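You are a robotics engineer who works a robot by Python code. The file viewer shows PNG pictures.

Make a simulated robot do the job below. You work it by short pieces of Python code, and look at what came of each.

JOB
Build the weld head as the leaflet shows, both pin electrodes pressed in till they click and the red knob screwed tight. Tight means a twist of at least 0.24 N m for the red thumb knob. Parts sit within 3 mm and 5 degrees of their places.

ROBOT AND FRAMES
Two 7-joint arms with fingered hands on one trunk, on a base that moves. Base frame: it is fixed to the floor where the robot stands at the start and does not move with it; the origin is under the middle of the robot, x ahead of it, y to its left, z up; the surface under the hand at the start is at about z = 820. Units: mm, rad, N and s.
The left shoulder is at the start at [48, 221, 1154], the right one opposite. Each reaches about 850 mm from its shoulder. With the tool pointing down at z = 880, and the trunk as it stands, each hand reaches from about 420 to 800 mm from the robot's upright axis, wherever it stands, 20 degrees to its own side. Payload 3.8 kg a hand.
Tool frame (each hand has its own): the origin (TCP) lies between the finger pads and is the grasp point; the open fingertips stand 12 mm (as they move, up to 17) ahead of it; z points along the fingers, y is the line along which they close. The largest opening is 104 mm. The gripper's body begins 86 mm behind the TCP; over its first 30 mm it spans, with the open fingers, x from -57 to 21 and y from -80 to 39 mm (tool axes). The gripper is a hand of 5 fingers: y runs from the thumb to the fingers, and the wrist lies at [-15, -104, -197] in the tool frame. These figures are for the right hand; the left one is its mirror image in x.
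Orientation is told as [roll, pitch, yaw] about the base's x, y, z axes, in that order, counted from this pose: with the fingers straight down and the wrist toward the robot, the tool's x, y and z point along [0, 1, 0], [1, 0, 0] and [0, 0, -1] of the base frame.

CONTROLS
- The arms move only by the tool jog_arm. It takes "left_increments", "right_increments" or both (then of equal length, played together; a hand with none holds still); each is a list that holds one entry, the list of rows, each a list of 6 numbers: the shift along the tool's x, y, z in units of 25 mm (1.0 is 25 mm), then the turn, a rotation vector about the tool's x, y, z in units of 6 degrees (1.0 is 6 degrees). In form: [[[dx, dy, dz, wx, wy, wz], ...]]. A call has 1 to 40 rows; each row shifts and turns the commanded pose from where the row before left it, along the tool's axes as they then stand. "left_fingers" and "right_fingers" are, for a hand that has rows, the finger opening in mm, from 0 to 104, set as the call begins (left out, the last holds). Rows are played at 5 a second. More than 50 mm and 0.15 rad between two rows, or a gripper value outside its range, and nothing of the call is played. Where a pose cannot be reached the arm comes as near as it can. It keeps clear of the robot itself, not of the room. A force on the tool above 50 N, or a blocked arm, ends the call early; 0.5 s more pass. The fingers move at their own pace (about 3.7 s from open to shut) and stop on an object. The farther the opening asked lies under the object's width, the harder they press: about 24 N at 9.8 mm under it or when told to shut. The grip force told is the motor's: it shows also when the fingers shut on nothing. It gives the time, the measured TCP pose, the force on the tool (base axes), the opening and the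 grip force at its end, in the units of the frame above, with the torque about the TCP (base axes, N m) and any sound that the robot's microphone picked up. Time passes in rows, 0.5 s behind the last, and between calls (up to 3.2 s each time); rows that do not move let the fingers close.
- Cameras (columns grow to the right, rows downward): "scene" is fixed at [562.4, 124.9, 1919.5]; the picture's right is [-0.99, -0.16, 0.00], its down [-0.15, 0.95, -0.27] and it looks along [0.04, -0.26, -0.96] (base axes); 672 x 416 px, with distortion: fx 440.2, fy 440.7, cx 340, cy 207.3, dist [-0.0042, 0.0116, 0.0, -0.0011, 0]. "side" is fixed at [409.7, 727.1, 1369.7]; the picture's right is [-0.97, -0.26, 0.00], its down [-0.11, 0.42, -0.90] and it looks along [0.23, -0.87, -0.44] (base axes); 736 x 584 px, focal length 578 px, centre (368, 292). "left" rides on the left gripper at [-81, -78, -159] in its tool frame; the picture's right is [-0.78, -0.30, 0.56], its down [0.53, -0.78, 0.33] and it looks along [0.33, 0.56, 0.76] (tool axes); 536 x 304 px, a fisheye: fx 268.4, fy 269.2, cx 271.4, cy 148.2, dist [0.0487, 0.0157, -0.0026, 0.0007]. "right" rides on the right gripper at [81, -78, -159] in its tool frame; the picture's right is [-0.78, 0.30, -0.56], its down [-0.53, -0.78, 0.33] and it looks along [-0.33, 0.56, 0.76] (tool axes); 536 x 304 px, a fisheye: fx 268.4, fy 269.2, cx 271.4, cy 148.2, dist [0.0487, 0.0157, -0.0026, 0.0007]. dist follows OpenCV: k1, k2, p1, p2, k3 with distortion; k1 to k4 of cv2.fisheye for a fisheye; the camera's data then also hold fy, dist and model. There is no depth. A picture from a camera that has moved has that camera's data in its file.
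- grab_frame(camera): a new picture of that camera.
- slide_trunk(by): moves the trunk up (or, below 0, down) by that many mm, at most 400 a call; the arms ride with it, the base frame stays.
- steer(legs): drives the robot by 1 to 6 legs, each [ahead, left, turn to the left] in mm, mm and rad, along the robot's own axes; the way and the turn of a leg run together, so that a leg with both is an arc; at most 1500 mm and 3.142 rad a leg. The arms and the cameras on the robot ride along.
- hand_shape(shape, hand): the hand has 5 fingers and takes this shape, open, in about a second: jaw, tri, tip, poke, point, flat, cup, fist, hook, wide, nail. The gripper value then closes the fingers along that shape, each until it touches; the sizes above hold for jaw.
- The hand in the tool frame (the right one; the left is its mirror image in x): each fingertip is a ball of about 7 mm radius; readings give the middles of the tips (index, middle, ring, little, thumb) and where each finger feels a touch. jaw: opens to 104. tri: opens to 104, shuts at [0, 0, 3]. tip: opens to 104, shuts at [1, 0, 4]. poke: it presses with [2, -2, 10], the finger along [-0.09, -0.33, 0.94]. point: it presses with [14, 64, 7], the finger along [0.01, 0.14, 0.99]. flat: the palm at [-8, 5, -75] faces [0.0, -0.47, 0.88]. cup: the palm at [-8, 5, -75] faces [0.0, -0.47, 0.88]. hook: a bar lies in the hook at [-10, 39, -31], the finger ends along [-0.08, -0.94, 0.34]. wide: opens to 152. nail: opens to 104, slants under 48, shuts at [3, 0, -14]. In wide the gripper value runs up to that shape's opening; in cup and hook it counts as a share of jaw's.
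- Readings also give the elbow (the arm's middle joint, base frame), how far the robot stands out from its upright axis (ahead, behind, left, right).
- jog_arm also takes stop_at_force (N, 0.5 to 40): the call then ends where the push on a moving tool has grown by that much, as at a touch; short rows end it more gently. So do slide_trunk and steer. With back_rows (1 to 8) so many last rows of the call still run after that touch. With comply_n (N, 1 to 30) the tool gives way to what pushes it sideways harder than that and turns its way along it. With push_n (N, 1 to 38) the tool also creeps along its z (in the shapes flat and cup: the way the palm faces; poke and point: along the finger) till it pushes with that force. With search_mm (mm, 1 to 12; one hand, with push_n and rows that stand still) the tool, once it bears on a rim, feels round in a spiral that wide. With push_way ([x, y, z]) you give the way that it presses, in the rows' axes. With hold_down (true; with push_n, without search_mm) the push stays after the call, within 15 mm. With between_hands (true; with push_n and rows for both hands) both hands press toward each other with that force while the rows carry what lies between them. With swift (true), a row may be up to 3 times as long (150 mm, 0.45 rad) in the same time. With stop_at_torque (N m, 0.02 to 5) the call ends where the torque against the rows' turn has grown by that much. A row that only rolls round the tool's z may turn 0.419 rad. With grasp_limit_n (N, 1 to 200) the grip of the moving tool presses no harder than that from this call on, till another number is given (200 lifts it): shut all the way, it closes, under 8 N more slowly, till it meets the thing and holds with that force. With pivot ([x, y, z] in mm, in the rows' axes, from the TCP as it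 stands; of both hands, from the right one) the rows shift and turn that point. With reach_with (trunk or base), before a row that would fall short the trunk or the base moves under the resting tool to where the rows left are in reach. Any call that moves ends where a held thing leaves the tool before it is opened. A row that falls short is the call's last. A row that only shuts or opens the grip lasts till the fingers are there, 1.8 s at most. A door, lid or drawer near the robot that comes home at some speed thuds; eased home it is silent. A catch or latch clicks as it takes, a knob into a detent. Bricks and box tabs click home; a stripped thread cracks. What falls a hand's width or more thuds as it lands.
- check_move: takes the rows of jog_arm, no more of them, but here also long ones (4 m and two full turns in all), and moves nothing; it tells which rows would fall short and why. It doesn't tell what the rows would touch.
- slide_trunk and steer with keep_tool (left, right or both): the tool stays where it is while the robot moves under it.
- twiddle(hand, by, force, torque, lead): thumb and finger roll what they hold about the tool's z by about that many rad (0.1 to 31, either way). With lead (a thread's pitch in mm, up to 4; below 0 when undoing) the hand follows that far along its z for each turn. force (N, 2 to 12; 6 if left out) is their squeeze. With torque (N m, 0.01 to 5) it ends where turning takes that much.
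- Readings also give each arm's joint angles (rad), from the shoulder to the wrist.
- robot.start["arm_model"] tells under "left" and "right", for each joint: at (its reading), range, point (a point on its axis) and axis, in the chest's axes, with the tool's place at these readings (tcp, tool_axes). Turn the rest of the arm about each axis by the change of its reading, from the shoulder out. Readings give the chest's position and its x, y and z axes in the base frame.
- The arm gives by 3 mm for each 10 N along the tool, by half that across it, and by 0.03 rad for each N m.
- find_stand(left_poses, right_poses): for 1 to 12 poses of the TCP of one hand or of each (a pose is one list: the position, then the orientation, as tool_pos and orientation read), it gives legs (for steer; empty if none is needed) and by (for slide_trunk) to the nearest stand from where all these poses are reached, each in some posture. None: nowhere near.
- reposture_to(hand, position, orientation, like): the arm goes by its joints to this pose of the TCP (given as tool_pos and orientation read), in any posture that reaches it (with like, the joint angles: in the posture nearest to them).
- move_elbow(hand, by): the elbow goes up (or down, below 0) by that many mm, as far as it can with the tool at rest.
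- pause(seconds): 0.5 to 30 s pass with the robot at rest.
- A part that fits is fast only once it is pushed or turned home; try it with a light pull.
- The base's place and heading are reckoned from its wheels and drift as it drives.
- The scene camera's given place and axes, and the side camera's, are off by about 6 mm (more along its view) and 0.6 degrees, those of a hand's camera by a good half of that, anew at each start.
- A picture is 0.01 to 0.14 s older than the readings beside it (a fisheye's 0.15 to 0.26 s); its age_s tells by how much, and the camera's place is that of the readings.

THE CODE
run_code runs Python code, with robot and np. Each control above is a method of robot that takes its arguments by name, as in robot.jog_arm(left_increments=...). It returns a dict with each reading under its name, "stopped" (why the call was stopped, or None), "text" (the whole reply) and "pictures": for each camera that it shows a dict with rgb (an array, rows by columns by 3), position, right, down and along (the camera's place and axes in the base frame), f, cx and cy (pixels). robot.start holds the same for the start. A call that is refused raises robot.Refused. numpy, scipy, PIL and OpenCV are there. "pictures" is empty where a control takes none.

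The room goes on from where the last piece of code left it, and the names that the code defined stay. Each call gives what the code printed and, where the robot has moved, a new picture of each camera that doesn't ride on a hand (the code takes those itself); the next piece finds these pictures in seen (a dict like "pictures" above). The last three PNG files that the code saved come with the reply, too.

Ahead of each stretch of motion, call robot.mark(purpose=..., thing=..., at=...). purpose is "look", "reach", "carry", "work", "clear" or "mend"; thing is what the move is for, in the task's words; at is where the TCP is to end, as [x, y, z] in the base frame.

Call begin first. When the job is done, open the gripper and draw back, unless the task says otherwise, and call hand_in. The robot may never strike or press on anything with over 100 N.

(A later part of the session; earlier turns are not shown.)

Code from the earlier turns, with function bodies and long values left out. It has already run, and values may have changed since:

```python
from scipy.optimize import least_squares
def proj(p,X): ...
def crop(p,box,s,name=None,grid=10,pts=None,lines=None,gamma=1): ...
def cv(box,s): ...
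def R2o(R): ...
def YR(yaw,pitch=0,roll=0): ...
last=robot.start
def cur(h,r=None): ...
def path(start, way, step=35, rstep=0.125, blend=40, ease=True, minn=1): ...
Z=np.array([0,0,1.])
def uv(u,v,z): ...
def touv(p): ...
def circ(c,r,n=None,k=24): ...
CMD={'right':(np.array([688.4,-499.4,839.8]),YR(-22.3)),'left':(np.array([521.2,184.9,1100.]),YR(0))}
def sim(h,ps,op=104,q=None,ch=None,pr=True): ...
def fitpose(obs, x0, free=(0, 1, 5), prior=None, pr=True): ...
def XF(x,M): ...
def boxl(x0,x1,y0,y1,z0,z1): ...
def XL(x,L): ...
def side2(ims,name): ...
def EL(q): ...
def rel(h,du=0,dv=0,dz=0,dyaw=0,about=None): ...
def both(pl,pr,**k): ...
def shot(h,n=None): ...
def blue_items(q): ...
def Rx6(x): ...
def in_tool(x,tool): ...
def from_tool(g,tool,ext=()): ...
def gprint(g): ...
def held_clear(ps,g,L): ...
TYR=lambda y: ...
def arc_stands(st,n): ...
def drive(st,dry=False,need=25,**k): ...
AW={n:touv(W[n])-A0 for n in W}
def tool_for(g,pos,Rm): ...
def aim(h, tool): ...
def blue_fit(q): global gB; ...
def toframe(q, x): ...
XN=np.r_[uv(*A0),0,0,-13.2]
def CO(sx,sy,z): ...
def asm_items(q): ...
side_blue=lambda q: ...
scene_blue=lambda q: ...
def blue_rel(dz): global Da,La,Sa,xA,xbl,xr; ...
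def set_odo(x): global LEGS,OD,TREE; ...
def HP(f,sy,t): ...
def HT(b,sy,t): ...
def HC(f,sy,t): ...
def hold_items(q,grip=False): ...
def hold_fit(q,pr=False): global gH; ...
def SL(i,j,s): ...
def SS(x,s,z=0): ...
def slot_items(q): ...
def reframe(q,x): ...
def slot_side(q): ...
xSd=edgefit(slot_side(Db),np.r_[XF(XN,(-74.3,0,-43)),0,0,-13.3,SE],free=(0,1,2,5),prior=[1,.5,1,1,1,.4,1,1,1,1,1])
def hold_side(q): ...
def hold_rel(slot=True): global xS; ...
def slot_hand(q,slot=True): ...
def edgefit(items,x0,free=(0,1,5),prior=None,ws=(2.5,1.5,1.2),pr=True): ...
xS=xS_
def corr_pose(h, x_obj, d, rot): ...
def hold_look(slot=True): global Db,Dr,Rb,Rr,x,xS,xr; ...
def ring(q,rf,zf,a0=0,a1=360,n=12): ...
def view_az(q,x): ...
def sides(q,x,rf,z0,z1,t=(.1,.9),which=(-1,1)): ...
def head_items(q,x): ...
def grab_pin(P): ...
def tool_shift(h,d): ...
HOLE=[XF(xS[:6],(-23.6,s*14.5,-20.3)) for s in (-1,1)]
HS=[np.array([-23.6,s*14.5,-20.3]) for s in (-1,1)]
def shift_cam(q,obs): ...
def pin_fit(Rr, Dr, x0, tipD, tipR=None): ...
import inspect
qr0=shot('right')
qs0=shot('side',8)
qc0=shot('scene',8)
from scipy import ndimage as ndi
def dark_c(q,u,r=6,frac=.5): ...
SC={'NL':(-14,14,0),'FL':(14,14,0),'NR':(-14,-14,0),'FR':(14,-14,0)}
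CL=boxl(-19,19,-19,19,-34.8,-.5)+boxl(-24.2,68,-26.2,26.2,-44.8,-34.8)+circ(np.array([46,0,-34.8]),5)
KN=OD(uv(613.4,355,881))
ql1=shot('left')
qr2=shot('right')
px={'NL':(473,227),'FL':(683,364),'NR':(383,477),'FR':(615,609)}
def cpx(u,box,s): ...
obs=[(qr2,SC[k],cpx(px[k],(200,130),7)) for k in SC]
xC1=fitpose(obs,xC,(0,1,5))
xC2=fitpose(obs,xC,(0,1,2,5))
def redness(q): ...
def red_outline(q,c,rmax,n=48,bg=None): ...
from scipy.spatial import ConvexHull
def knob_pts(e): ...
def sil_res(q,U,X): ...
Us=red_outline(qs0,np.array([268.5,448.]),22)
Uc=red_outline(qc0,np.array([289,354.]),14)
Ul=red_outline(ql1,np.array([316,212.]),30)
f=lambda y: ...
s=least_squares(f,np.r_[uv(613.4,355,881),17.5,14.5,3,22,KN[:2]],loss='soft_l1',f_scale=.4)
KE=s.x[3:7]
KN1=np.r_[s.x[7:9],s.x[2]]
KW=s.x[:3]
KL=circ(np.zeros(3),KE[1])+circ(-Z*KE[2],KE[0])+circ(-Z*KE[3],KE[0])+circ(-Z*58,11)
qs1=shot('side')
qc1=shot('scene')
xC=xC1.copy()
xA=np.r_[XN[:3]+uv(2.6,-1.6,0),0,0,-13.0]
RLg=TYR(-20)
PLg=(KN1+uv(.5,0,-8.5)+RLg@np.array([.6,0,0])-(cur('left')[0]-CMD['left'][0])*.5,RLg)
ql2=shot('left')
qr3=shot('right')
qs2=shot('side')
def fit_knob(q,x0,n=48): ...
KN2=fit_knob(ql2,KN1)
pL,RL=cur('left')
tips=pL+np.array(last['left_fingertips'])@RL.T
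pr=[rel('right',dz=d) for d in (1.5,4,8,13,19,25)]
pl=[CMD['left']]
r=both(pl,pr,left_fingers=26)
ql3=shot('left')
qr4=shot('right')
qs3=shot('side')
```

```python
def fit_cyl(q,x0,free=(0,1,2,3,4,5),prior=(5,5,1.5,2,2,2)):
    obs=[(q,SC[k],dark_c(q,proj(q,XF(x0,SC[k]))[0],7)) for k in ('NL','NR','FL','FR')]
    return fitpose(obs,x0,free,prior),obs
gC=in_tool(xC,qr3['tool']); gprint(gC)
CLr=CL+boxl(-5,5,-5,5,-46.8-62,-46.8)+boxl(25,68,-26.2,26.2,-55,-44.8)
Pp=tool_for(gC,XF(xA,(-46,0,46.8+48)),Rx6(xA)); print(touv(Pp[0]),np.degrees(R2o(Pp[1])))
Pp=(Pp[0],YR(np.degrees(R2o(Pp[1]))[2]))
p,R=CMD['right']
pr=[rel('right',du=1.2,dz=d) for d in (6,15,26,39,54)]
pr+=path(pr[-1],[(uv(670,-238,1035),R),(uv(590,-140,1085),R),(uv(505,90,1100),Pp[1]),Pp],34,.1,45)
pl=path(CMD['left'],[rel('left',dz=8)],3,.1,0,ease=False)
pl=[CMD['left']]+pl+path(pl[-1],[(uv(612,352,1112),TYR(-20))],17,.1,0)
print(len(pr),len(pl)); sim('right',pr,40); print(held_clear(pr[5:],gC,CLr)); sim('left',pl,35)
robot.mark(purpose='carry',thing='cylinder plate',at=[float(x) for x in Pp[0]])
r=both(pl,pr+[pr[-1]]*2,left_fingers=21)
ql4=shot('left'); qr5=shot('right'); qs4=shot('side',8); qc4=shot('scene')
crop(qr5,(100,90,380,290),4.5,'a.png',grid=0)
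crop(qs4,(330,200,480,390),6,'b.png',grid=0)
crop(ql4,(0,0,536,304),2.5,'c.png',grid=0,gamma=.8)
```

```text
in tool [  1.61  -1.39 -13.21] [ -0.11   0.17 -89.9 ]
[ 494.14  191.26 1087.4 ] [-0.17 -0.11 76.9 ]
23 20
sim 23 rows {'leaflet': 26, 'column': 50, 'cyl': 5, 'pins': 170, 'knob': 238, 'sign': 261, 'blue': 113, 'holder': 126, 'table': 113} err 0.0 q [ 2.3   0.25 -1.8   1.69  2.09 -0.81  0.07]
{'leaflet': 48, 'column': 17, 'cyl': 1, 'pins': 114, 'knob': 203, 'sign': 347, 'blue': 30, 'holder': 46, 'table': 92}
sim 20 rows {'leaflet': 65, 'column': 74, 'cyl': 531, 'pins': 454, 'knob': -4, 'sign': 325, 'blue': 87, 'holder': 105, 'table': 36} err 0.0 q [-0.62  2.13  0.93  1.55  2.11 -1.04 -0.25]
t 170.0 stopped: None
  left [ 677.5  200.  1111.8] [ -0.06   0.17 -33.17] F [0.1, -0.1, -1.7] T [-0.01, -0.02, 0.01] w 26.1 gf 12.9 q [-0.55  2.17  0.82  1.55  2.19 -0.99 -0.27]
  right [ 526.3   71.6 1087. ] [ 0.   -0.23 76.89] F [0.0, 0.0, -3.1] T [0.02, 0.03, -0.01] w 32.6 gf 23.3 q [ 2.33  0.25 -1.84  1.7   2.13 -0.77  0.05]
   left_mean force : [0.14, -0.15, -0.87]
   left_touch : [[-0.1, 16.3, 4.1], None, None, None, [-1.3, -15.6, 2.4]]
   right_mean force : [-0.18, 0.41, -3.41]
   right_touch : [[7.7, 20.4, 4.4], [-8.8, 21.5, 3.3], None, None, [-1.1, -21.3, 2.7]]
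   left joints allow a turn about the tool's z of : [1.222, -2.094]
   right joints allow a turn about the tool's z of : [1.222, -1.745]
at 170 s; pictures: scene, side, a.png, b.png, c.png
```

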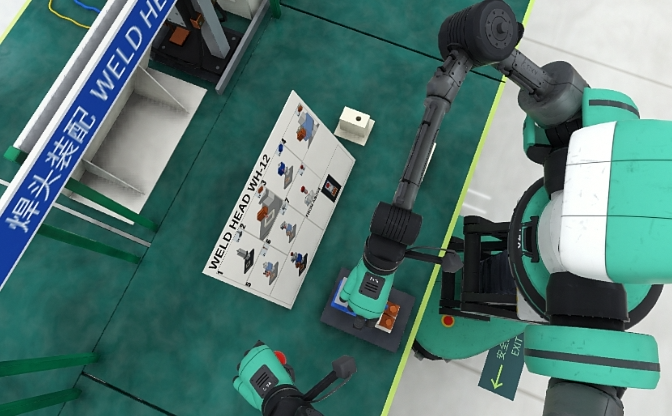

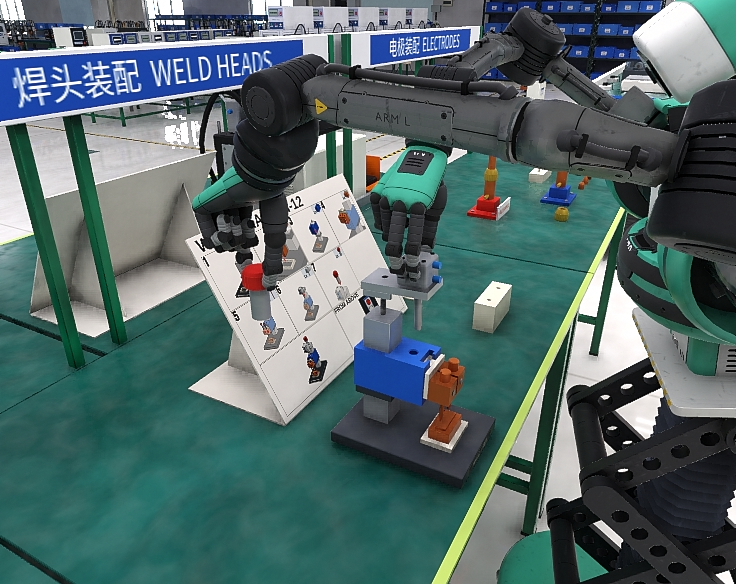

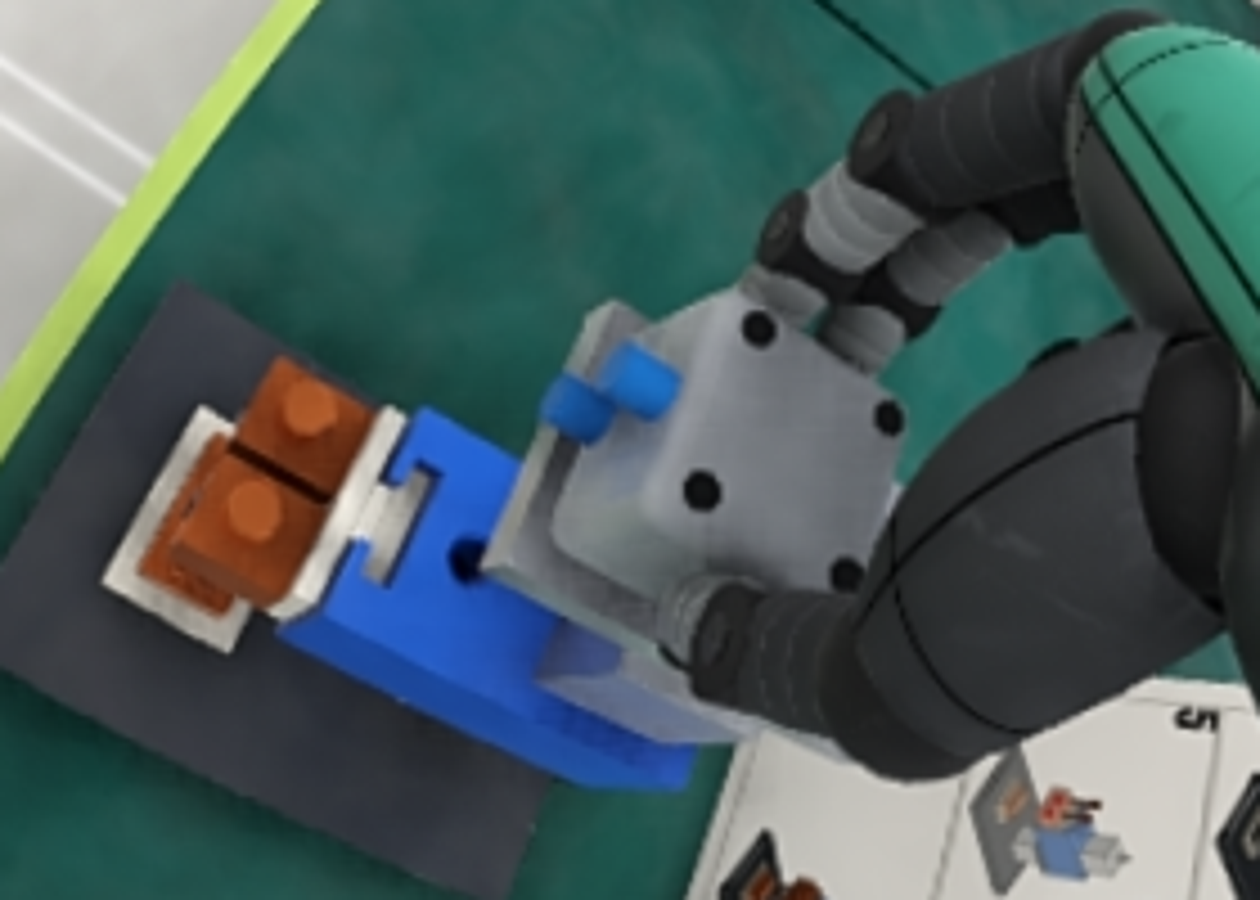

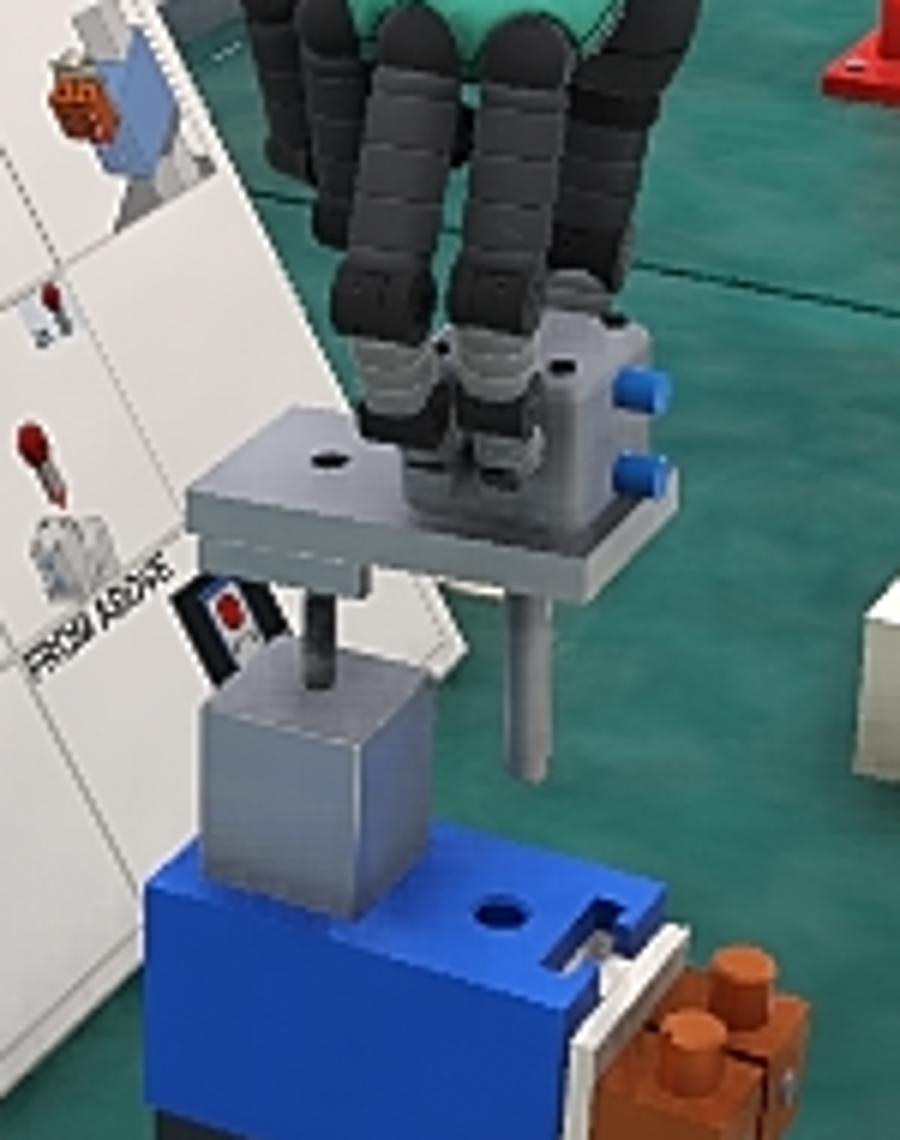

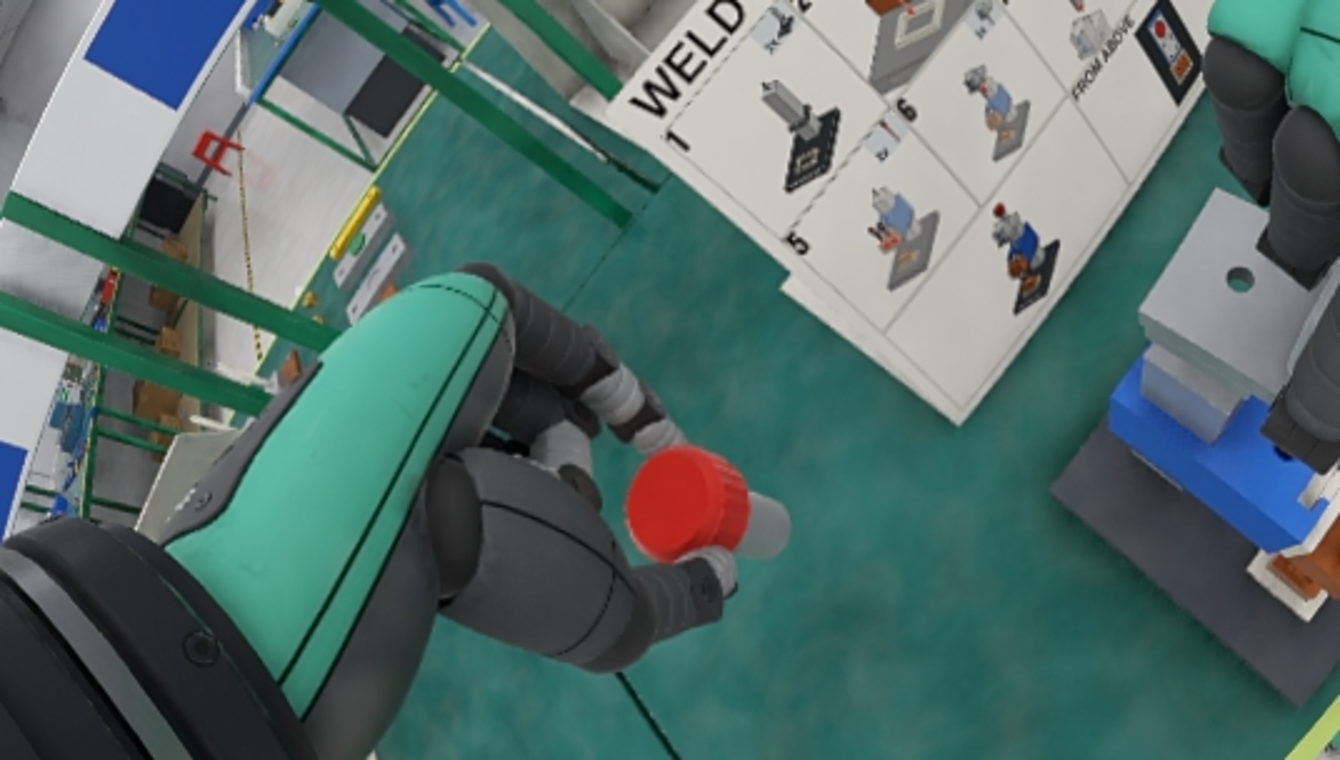

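```python
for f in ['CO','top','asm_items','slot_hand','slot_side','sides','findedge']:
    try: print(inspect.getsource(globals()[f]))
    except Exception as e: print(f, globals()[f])
print(xS,xSd,XN,HOLE,HS); print({k:np.round(v,1) for k,v in AW.items()})
xP=from_tool(gC,qr5['tool'])
AL=boxl(-19.85,19.85,-19.85,19.85,-44,0)+circ(np.array([-46,0,-44.]),6)+circ(np.zeros(3),4)+circ(Z*25,4)
crop(qr5,(130,130,320,280),6,'a.png',grid=0,lines=XL(xP,CLr)+XL(xA,AL))
crop(qs4,(345,240,465,380),8,'b.png',grid=0,lines=XL(np.r_[xP[:3]+XN[:3]-xA[:3],xP[3:]],CLr)+XL(XN[:6],AL))
crop(ql4,(416,60,536,240),6,'c.png',grid=0,gamma=.8,lines=XL(xP,CLr)+XL(xA,AL))
```

```text
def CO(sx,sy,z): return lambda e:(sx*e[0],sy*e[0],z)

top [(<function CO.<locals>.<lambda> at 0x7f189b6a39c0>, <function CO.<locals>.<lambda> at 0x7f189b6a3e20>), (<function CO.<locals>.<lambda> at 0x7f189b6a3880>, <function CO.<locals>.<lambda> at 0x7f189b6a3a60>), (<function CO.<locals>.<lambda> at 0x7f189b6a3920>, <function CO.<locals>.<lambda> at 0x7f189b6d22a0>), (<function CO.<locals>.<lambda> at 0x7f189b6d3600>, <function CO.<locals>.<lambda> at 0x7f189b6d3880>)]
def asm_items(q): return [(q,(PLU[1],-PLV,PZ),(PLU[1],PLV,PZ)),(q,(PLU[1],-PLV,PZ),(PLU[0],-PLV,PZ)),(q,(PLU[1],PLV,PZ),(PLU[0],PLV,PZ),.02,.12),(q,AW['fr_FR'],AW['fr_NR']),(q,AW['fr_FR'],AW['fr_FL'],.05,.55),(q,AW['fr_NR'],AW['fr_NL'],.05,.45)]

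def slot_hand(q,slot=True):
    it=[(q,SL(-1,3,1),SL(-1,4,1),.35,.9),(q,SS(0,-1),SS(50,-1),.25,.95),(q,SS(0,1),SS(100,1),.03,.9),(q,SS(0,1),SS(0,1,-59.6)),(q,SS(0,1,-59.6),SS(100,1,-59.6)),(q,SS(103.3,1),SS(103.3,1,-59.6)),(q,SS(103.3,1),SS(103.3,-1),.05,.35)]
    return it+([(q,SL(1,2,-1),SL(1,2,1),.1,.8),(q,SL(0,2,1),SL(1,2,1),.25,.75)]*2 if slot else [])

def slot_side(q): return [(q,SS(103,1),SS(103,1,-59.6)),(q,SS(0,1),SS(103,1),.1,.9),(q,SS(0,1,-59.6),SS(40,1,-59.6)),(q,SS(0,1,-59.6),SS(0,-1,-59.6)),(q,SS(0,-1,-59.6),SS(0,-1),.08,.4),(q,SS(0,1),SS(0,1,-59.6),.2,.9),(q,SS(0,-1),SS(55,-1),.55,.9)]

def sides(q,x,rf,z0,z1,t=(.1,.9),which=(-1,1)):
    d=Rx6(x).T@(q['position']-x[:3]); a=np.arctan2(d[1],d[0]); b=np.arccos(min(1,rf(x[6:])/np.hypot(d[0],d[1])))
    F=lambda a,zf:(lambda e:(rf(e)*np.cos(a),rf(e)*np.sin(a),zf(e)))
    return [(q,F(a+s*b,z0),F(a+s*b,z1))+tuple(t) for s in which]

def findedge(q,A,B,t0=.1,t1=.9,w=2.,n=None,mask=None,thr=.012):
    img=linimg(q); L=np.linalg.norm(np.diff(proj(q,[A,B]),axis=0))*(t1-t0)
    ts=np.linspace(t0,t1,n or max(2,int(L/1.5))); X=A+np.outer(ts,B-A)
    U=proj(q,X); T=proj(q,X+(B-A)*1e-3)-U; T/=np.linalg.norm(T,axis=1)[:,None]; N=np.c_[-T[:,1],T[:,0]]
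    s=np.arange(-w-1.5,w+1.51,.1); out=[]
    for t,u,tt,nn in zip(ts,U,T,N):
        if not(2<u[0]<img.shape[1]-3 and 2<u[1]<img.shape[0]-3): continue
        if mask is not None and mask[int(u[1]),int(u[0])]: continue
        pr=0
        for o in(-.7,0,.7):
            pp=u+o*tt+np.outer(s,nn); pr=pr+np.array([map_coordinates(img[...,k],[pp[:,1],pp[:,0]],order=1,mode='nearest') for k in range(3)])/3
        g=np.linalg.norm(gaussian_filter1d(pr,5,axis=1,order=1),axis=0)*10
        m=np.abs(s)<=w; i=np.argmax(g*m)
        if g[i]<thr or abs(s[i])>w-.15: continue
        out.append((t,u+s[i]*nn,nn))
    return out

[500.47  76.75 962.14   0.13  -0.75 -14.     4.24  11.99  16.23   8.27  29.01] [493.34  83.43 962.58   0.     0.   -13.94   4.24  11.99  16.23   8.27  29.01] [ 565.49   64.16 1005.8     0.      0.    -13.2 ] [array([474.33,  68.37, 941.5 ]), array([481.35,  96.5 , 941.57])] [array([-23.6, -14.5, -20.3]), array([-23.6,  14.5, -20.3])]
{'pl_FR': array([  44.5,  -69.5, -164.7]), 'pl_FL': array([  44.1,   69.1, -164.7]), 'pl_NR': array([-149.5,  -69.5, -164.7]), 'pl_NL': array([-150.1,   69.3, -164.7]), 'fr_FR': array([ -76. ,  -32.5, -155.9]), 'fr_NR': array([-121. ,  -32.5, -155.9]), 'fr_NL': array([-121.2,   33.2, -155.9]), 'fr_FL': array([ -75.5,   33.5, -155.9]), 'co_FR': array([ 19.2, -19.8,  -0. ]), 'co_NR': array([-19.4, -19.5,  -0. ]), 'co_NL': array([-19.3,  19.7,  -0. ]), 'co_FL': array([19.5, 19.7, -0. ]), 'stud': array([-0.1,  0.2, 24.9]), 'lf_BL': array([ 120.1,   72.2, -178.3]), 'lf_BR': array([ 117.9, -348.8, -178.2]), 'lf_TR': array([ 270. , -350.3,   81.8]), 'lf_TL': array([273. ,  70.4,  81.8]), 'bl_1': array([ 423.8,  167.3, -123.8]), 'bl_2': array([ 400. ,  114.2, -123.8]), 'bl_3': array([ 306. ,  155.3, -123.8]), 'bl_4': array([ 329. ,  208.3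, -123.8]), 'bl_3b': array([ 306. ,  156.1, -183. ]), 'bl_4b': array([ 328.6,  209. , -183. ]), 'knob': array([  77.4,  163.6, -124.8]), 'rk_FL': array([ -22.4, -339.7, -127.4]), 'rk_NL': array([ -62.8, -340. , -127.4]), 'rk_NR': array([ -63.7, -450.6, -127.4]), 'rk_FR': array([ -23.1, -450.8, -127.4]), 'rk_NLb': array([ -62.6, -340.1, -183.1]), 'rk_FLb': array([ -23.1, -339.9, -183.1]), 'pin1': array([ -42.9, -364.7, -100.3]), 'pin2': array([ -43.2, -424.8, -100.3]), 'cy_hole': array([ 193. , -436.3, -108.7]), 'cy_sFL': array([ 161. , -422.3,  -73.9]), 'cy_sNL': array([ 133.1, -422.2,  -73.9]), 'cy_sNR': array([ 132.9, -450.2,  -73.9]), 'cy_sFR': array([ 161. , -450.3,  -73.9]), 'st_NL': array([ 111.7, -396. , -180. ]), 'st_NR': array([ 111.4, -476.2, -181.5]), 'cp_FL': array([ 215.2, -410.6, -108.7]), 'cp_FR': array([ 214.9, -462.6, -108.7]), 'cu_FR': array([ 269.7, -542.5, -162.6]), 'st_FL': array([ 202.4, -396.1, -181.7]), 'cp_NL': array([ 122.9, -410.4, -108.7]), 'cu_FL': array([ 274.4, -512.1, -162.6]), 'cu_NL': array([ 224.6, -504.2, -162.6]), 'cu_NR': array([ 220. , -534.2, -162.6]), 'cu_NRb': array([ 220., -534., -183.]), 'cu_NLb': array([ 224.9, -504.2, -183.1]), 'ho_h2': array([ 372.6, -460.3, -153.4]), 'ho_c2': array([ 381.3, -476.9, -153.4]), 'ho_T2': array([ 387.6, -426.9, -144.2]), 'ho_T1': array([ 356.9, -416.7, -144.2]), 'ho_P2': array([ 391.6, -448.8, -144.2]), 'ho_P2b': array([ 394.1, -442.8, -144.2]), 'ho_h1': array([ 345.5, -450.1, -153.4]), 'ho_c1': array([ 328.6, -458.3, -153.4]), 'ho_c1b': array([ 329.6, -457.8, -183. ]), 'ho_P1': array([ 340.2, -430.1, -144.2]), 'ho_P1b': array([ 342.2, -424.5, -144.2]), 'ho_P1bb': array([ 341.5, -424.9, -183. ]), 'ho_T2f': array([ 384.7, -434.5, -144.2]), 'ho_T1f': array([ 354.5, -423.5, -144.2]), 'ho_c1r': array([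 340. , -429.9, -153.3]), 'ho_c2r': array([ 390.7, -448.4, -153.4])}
at 170 s; pictures: a.png, b.png, c.png
```

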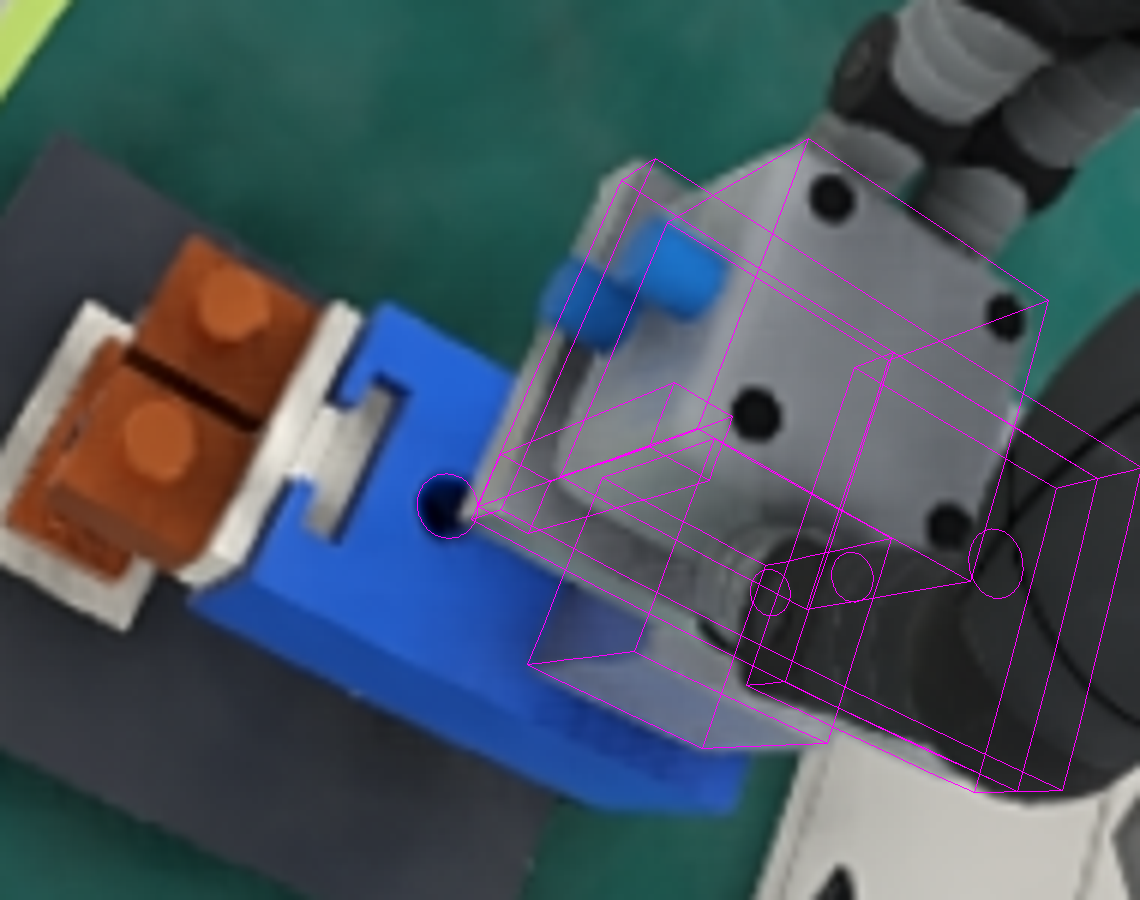

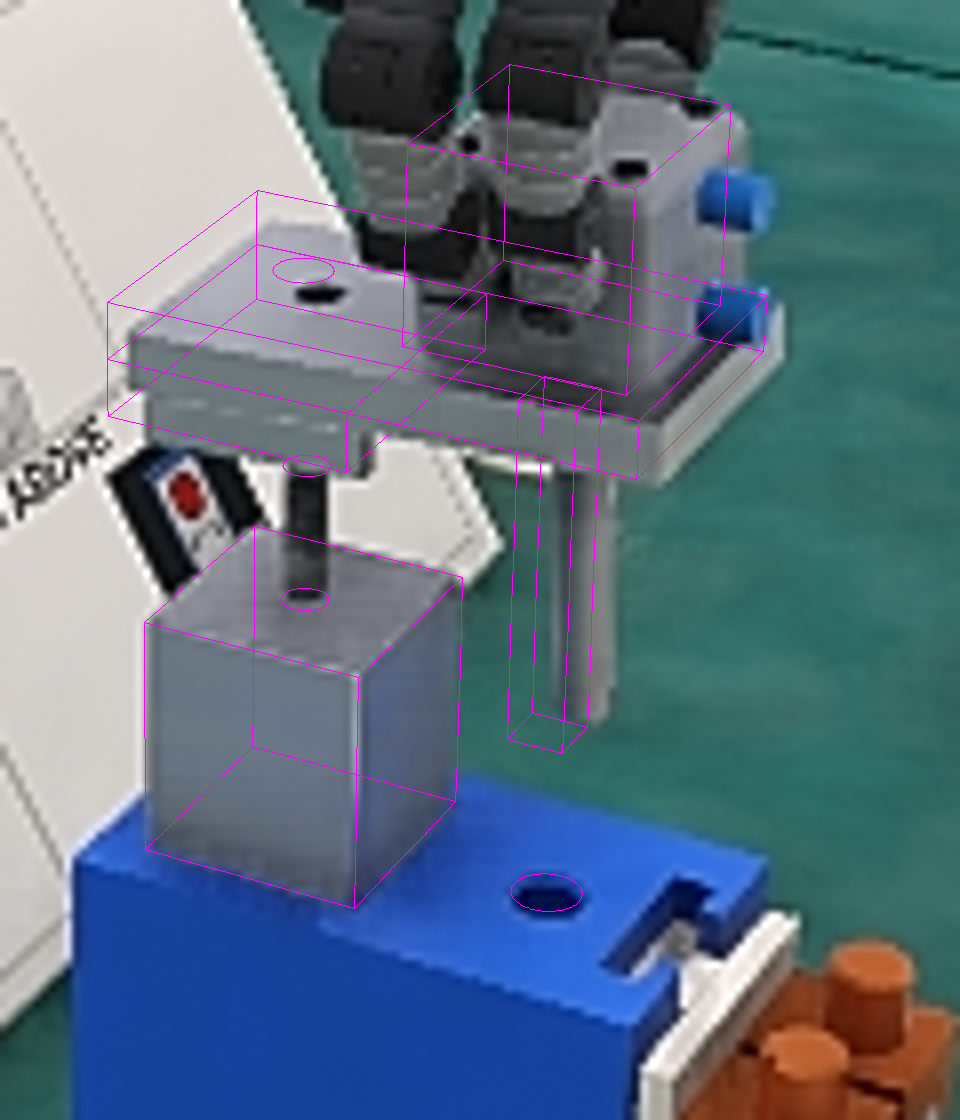

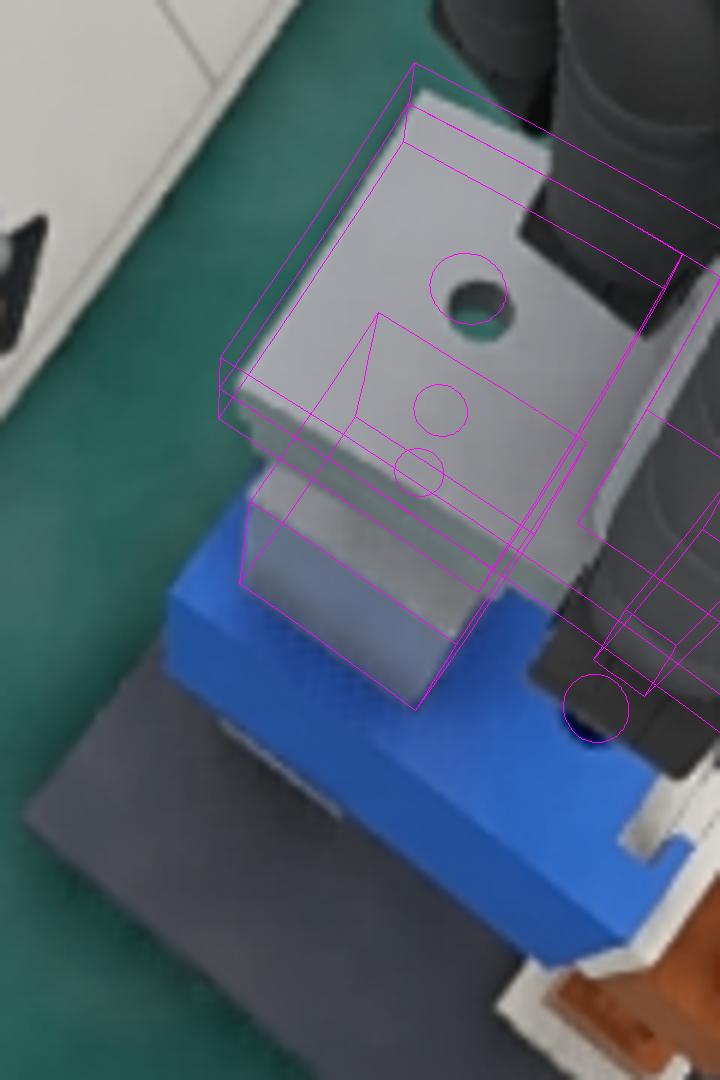

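```python
a_=19.85
def col_items(q,which):
    C={'FL':(a_,a_),'FR':(a_,-a_),'NL':(-a_,a_),'NR':(-a_,-a_)}; it=[]
    for w in which:
        t=w[1:] if isinstance(w,tuple) else (); w=w[0] if isinstance(w,tuple) else w
        if w[0]=='t': it.append((q,C[w[1:3]]+(0,),C[w[3:5]]+(0,))+t)
        elif w[0]=='b': it.append((q,C[w[1:3]]+(-43.7,),C[w[3:5]]+(-43.7,))+t)
        else: it.append((q,C[w[1:3]]+(0,),C[w[1:3]]+(-43.7,))+t)
    return it
stud=lambda q,x,t=(.15,.85):sides(q,x,lambda e:4.,lambda e:0,lambda e:25,t)
# side
xs_=edgefit(col_items(qs0,['tFLNL','tNLNR','tNRFR','tFRFL','vFL','vNR','bFLNL','bNLNR'])+stud(qs0,XN[:6]),XN[:6],(0,1,2,5),(2,2,1,1,1,1))
l1=EL(qs0)
x0=fitpose([(qr0,(-a_,a_,0),cpx((755,91),(0,0),2.5)),(qr0,(a_,-a_,0),cpx((829,189),(0,0),2.5)),(qr0,(-a_,-a_,0),cpx((762,155),(0,0),2.5)),(qr0,(-a_,-a_,-43.7),cpx((699,208),(0,0),2.5))],np.r_[XN[:3]+uv(7,-4,0),0,0,-13.7],(0,1,5),(9,9,1,1,1,.5))
xr_=edgefit(col_items(qr0,['tFLNL','tNLNR','tNRFR',('tFRFL',.05,.6),'vFR',('vNL',.05,.9),'bNRFR','bNLNR'])+stud(qr0,x0),x0,(0,1,2,5),(2,2,1,1,1,1))
l2=EL(qr0)
A_s=reframe(qs0,xs_); A_r=reframe(qr0,xr_)
def hole_c(q,c0,r0=5.6):
    x=edgefit(ring(q,lambda e:e[0],lambda e:0,n=16),np.r_[c0,0,0,0,r0],(0,1,6),None,ws=(2,1.5,1.2)); return x
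h1=hole_c(A_s,(-46,0,-43.7)); l1b=EL(A_s); h2=hole_c(A_r,(-46,0,-43.7)); l2b=EL(A_r)
side2([crop(qs0,(350,290,440,370),9,grid=0,lines=l1+XL(xs_,l2b)),crop(qr0,(230,25,340,105),9,grid=0,lines=l2+XL(xr_,l2b))],'a.png')
```

```text
efit [ 565.38   64.96 1006.33    0.      0.    -12.65] sd [0.3  1.17 0.67 0.56] 
   res [0.2, 0.1, -0.2, -0.1, 0.1, -0.2, -0.3, -0.7, -0.1, 0.2]
fit [ 568.76   56.99 1005.8     0.      0.    -13.81] sd [0.29 0.29 0.39] res [-0.3 -1.2  0.6  0.5 -0.1 -0.1  0.   0.1]
efit [ 567.28   56.08 1006.3     0.      0.    -14.06] sd [0.58 0.43 0.46 0.59] 
   res [-0.2, 0.1, -0.1, -0.1, -0.4, 0.5, -0.1, -0.8, 0.0, 0.0]
efit [-47.72   3.65 -43.7    0.     0.     0.     5.36] sd [0.14 0.17 0.1 ] 
   res [-0.1, -0.2, 0.1, 0.2, 0.1, 0.1, 0.0, -0.0, -0.2, -0.0, 0.1, 0.0, 0.2, 0.2, -0.0, -0.1]
efit [-47.62  -1.74 -43.7    0.     0.     0.     5.5 ] sd [0.1  0.12 0.08] 
   res [0.1, 0.1, 0.3, -0.0, -0.2, -0.1, -0.1, -0.0, -0.0, 0.1, 0.2, 0.0, -0.0, -0.0, -0.1, -0.1]
at 170 s; pictures: a.png
```

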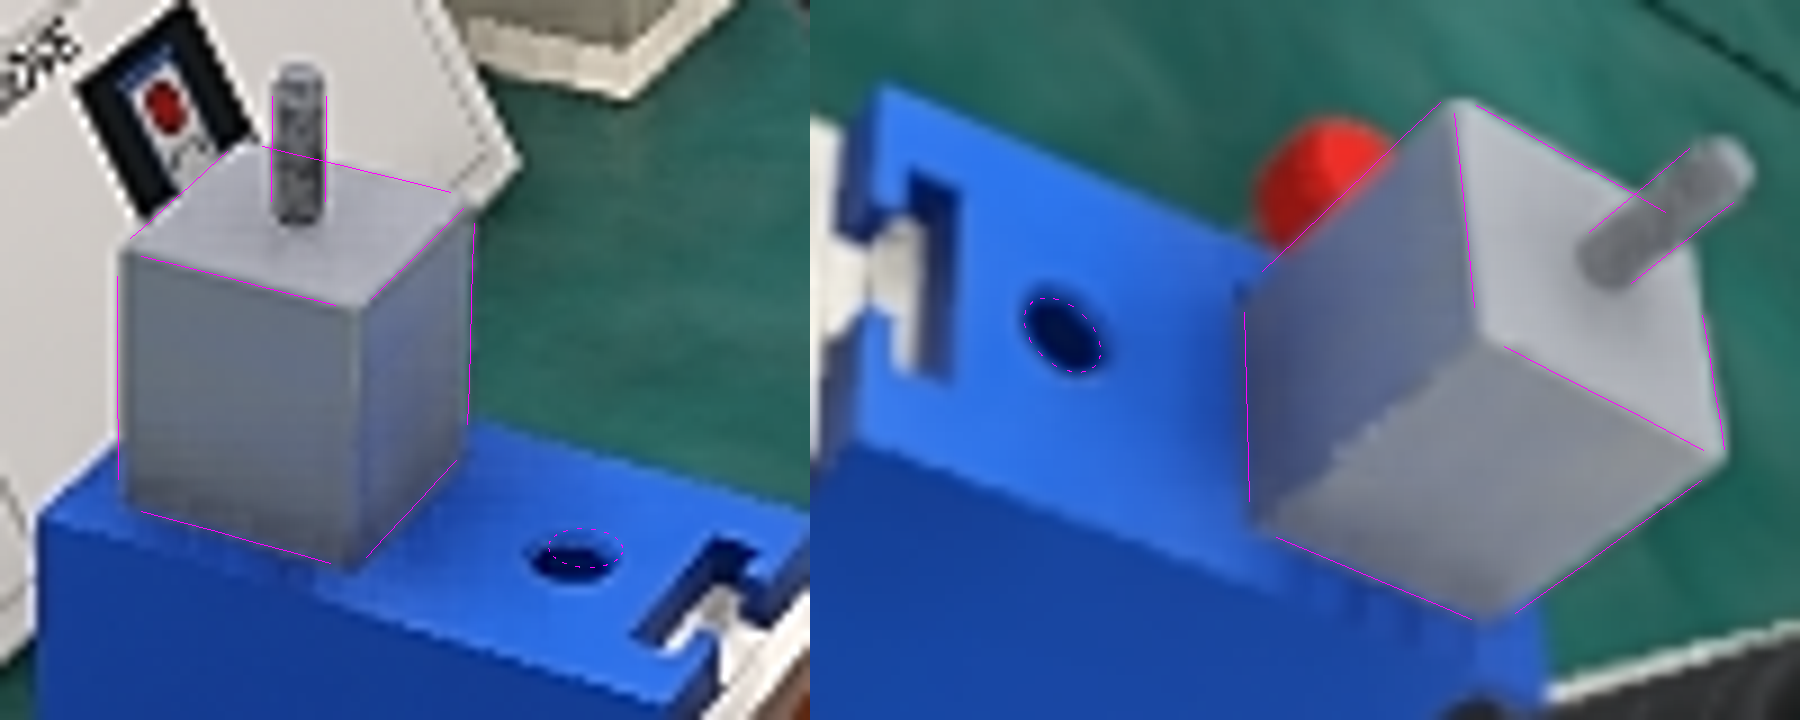

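```python
def BE(q,which,x=None):
    P_=lambda s:((0 if s[0]=='N' else 103.3),(29 if s[1]=='L' else -29),(0 if s[2]=='t' else -59.6)); it=[]
    for w in which:
        t=w[1:] if isinstance(w,tuple) else (); w=w[0] if isinstance(w,tuple) else w
        a,b=P_(w[:3]),P_(w[3:])
        if x is not None: a,b=XF(x,[a,b])
        it.append((q,a,b)+t)
    return it
sideB=['FLtFLb','NLtFLt',('NLbFLb',.05,.4),('NLtNLb',.2,.9),('NRtFRt',.05,.5),('NRtNRb',.02,.15)]
xB=edgefit(BE(A_s,sideB)+BE(A_r,[('NLtFLt',.05,.5),('NRtFRt',.05,.5),'NRbFRb',('NRtNRb',.3,.9),('NLtNRt',.02,.3),('NLtNRt',.7,.98)]),[-75.3,0,-44.5,0,0,0],(0,1,2,3,4,5),(2,2,2,.3,.6,.7))
# right hand now
xA=edgefit(BE(qr5,[('NLtFLt',.03,.28),('NRtFRt',.05,.7),('NRbFRb',.05,.95),'NRtNRb',('NLtNRt',.02,.3),('NLtNRt',.7,.98),'FRtFRb',('FRtFLt',.03,.2)],xB)+col_items(qr5,['vFR','bNRFR',('bNLNR',.65,.95)]),xA,(0,1,2,5),(3,3,1,1,1,.7)); lr=EL(qr5)
xAl=edgefit(BE(ql4,['NLtFLt','NLbFLb','FLtFLb',('FLtFRt',.03,.5),'NLtNLb'],xB)+col_items(ql4,['vFL','bFLNL','tFLNL','vNL'])+[(ql4,AW['pl_FL'],AW['pl_FR'],.03,.3)],xA,(0,1,2,5),(3,3,1,1,1,.7)); ll=EL(ql4)
def Aframes(qs_,qr_,ql_): return reframe(qs_,xs_),reframe(qr_,xA),reframe(ql_,xAl)
As,Ar,Al=Aframes(qs4,qr5,ql4)
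sb=((345,240),8); rb=((130,130),6); lb=((416,60),6)
obs=[(Ar,SC[k],dark_c(Ar,cpx(u,*rb),7)) for k,u in {'NL':(832,197),'NR':(757,414)}.items()]+[(Ar,SC['FL'],cpx((1003,316),*rb)),(Ar,SC['FR'],cpx((949,526),*rb))]
obs+=[(As,SC['NL'],cpx((630,169),*sb)),(As,(46,0,-35.2),cpx((321,294),*sb)),(As,(68,26.2,-34.8),cpx((126,334),*sb)),(As,(-24.2,26.2,-34.8),cpx((657,429),*sb)),(As,(-24.2,-26.2,-34.8),cpx((785,303),*sb))]
obs+=[(Al,(46,0,-35),cpx((481,311),*lb)),(Al,(68,26.2,-34.8),cpx((232,382),*lb)),(Al,(68,-26.2,-34.8),cpx((421,87),*lb))]
xP=fitpose(obs,[-46,0,94,0,2,0],range(6))
side2([crop(As,(345,240,465,380),6,grid=0,lines=XL(xP,CLr)),crop(Ar,(150,140,320,280),6,grid=0,lines=XL(xP,CLr)+[(Rx6(xA).T@(a-xA[:3]),Rx6(xA).T@(b-xA[:3])) for a,b in lr])],'a.png')
crop(Al,(416,60,536,240),5,'c.png',grid=0,gamma=.8,lines=XL(xP,CLr)+[(Rx6(xAl).T@(a-xAl[:3]),Rx6(xAl).T@(b-xAl[:3])) for a,b in ll])
```

```text
efit [-74.48   0.27 -44.73   0.    -0.33   0.18] sd [0.12 0.18 0.16 0.18 0.22 0.21] 
   res [-0.1, -0.2, 0.6, 0.3, -0.1, 0.0, 0.1, -0.0, -0.2, -1.1, -0.0, 0.4]
efit [ 565.84   60.91 1008.13    0.      0.    -13.63] sd [0.21 0.12 0.66 0.14] 
   res [0.0, 0.1, -0.0, -0.2, -0.2, 0.1, 0.5, -0.1, 0.1, 0.8]
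efit [ 568.29   61.8  1006.96    0.      0.    -13.33] sd [0.1  0.19 0.61 0.19] 
   res [-0.1, 0.1, -0.1, 0.1, -0.2, 0.4, -0.8, -0.1, 0.2, 0.3]
fit [-43.86  -1.9   93.66  -0.23   4.32   1.03] sd [0.17 0.19 0.26 0.42 0.21 0.22] res [-0.4 -0.8 -0.5 -0.7 -0.   0.2 -0.8  0.4 -1.  -0.6 -0.6  0.4 -0.5  0.7  0.5 -1.9 -0.5 -2.2 -0.7 -0.8  0.1  0.  -0.  -0. ]
at 170 s; pictures: a.png, c.png
```

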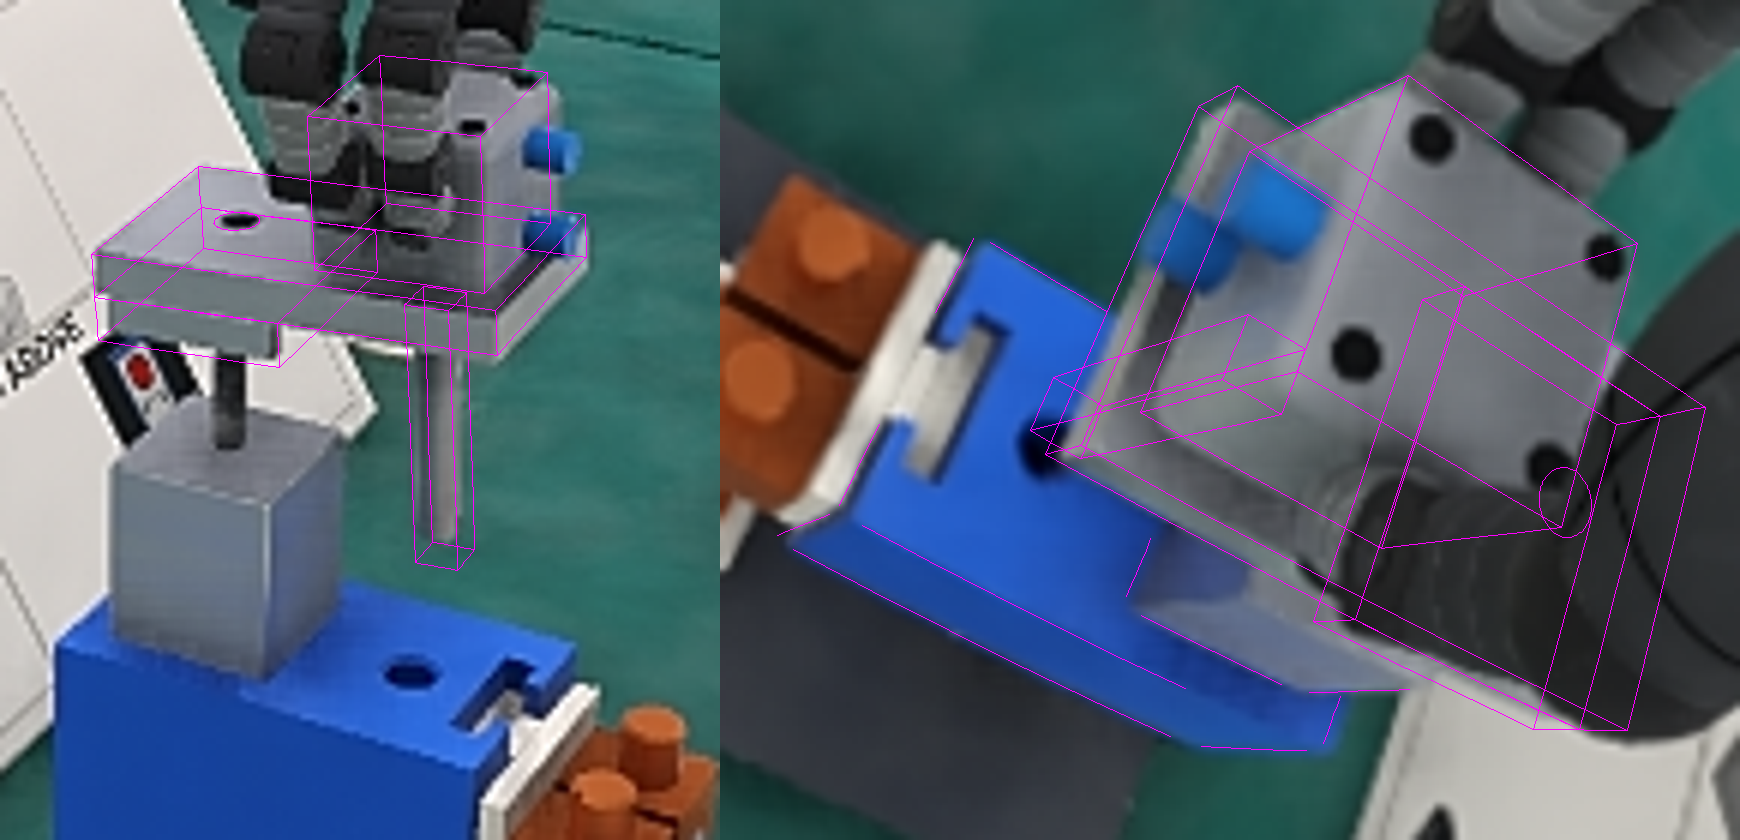

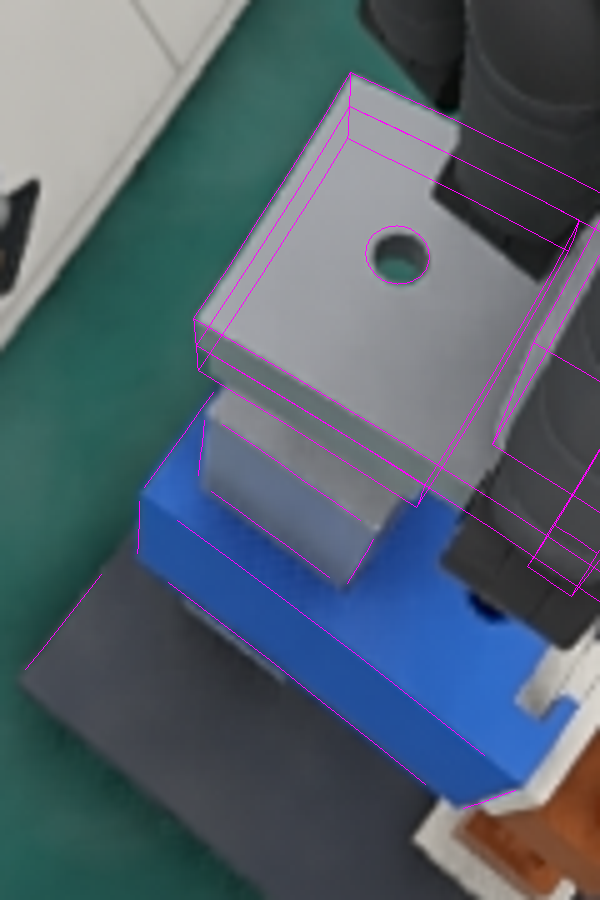

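```python
def plate_items(As,Ar,Al,x,rod=(.15,.85)):
    # ext: near x, far x, half width, top z, thickness
    P_=lambda s:(lambda e:((e[0] if s[0]=='N' else e[1]),(e[2] if s[1]=='L' else -e[2]),(e[3] if s[2]=='t' else e[3]-e[4])))
    E_=lambda q,w,*t:(q,P_(w[:3]),P_(w[3:]))+t
    it=[E_(As,'NLtFLt',.5,.95),E_(As,'NLbFLb',.03,.45),E_(As,'NLbNRb'),E_(As,'FLtFRt'),E_(As,'NRtNRb'),E_(As,'FLtFLb'),E_(As,'FRtNRt',.02,.15),E_(As,'NLtNLb')]
    if rod: it+=sides(As,x,lambda e:5.,lambda e:-46,lambda e:-103,rod)*2
    it+=[E_(Ar,'NLbNRb',.55,.95),E_(Ar,'NRbFRb',.03,.35),E_(Ar,'NLtFLt',.01,.07),E_(Ar,'NLtNLb'),E_(Ar,'NLbNRb',.02,.2)]
    for k in ('NL','NR'):
        c=np.array(SC[k],float); an=np.radians(np.arange(0,361,60)); it+=[(Ar,c+2.9*np.array([np.cos(a),np.sin(a),0]),c+2.9*np.array([np.cos(b),np.sin(b),0]),.35,.65) for a,b in zip(an[:-1],an[1:])]
    if Al is not None:
        it+=[E_(Al,'FLtFRt'),E_(Al,'FLtNLt',.03,.6),E_(Al,'FRtNRt',.02,.2)]
        an=np.radians(np.arange(0,361,45)); F=lambda a:(lambda e:(e[5]+4.6*np.cos(a),4.6*np.sin(a),e[3])); it+=[(Al,F(a),F(b),.35,.65) for a,b in zip(an[:-1],an[1:])]
    return it
x=np.r_[xP[:6],-23.5,68,26,-34.8,9.7,46.3]
xPe=edgefit(plate_items(As,Ar,Al,x),x,range(12),(3,3,3,2,2,2,1,1,.5,1,1,.3))
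def rep(x): print('hole bottom',XF(x[:6],(x[11],0,x[9]-x[10])),'rod tip',XF(x[:6],(0,0,-103)),'rot',x[3:6])
rep(xPe)
side2([crop(As,(345,240,465,380),6,grid=0,lines=EL(As)),crop(Ar,(150,140,320,280),6,grid=0,lines=EL(Ar))],'a.png')
```

```text
efit [-44.14  -2.27  94.13   0.1    3.83   1.74 -22.44  67.49  25.96 -35.44  10.55  45.3 ] sd [0.16 0.17 0.35 0.22 0.15 0.15 0.17 0.17 0.1  0.42 0.29 0.15] 
   res [-0.0, 0.4, -0.4, 0.2, 0.2, 0.0, 0.3, 0.8, 0.7, -0.3, 0.7, -0.3, 0.1, 0.6, -0.2, 0.1, 0.2, -1.2, -0.0, 0.6, -0.1, -0.9, -0.8, -0.0, 0.0, -0.3, -1.0, -0.1, -0.3, 0.3]
hole bottom [-2.03 -0.91 45.22] rod tip [-51.02  -2.3   -8.64] rot [0.1  3.83 1.74]
at 170 s; pictures: a.png
```

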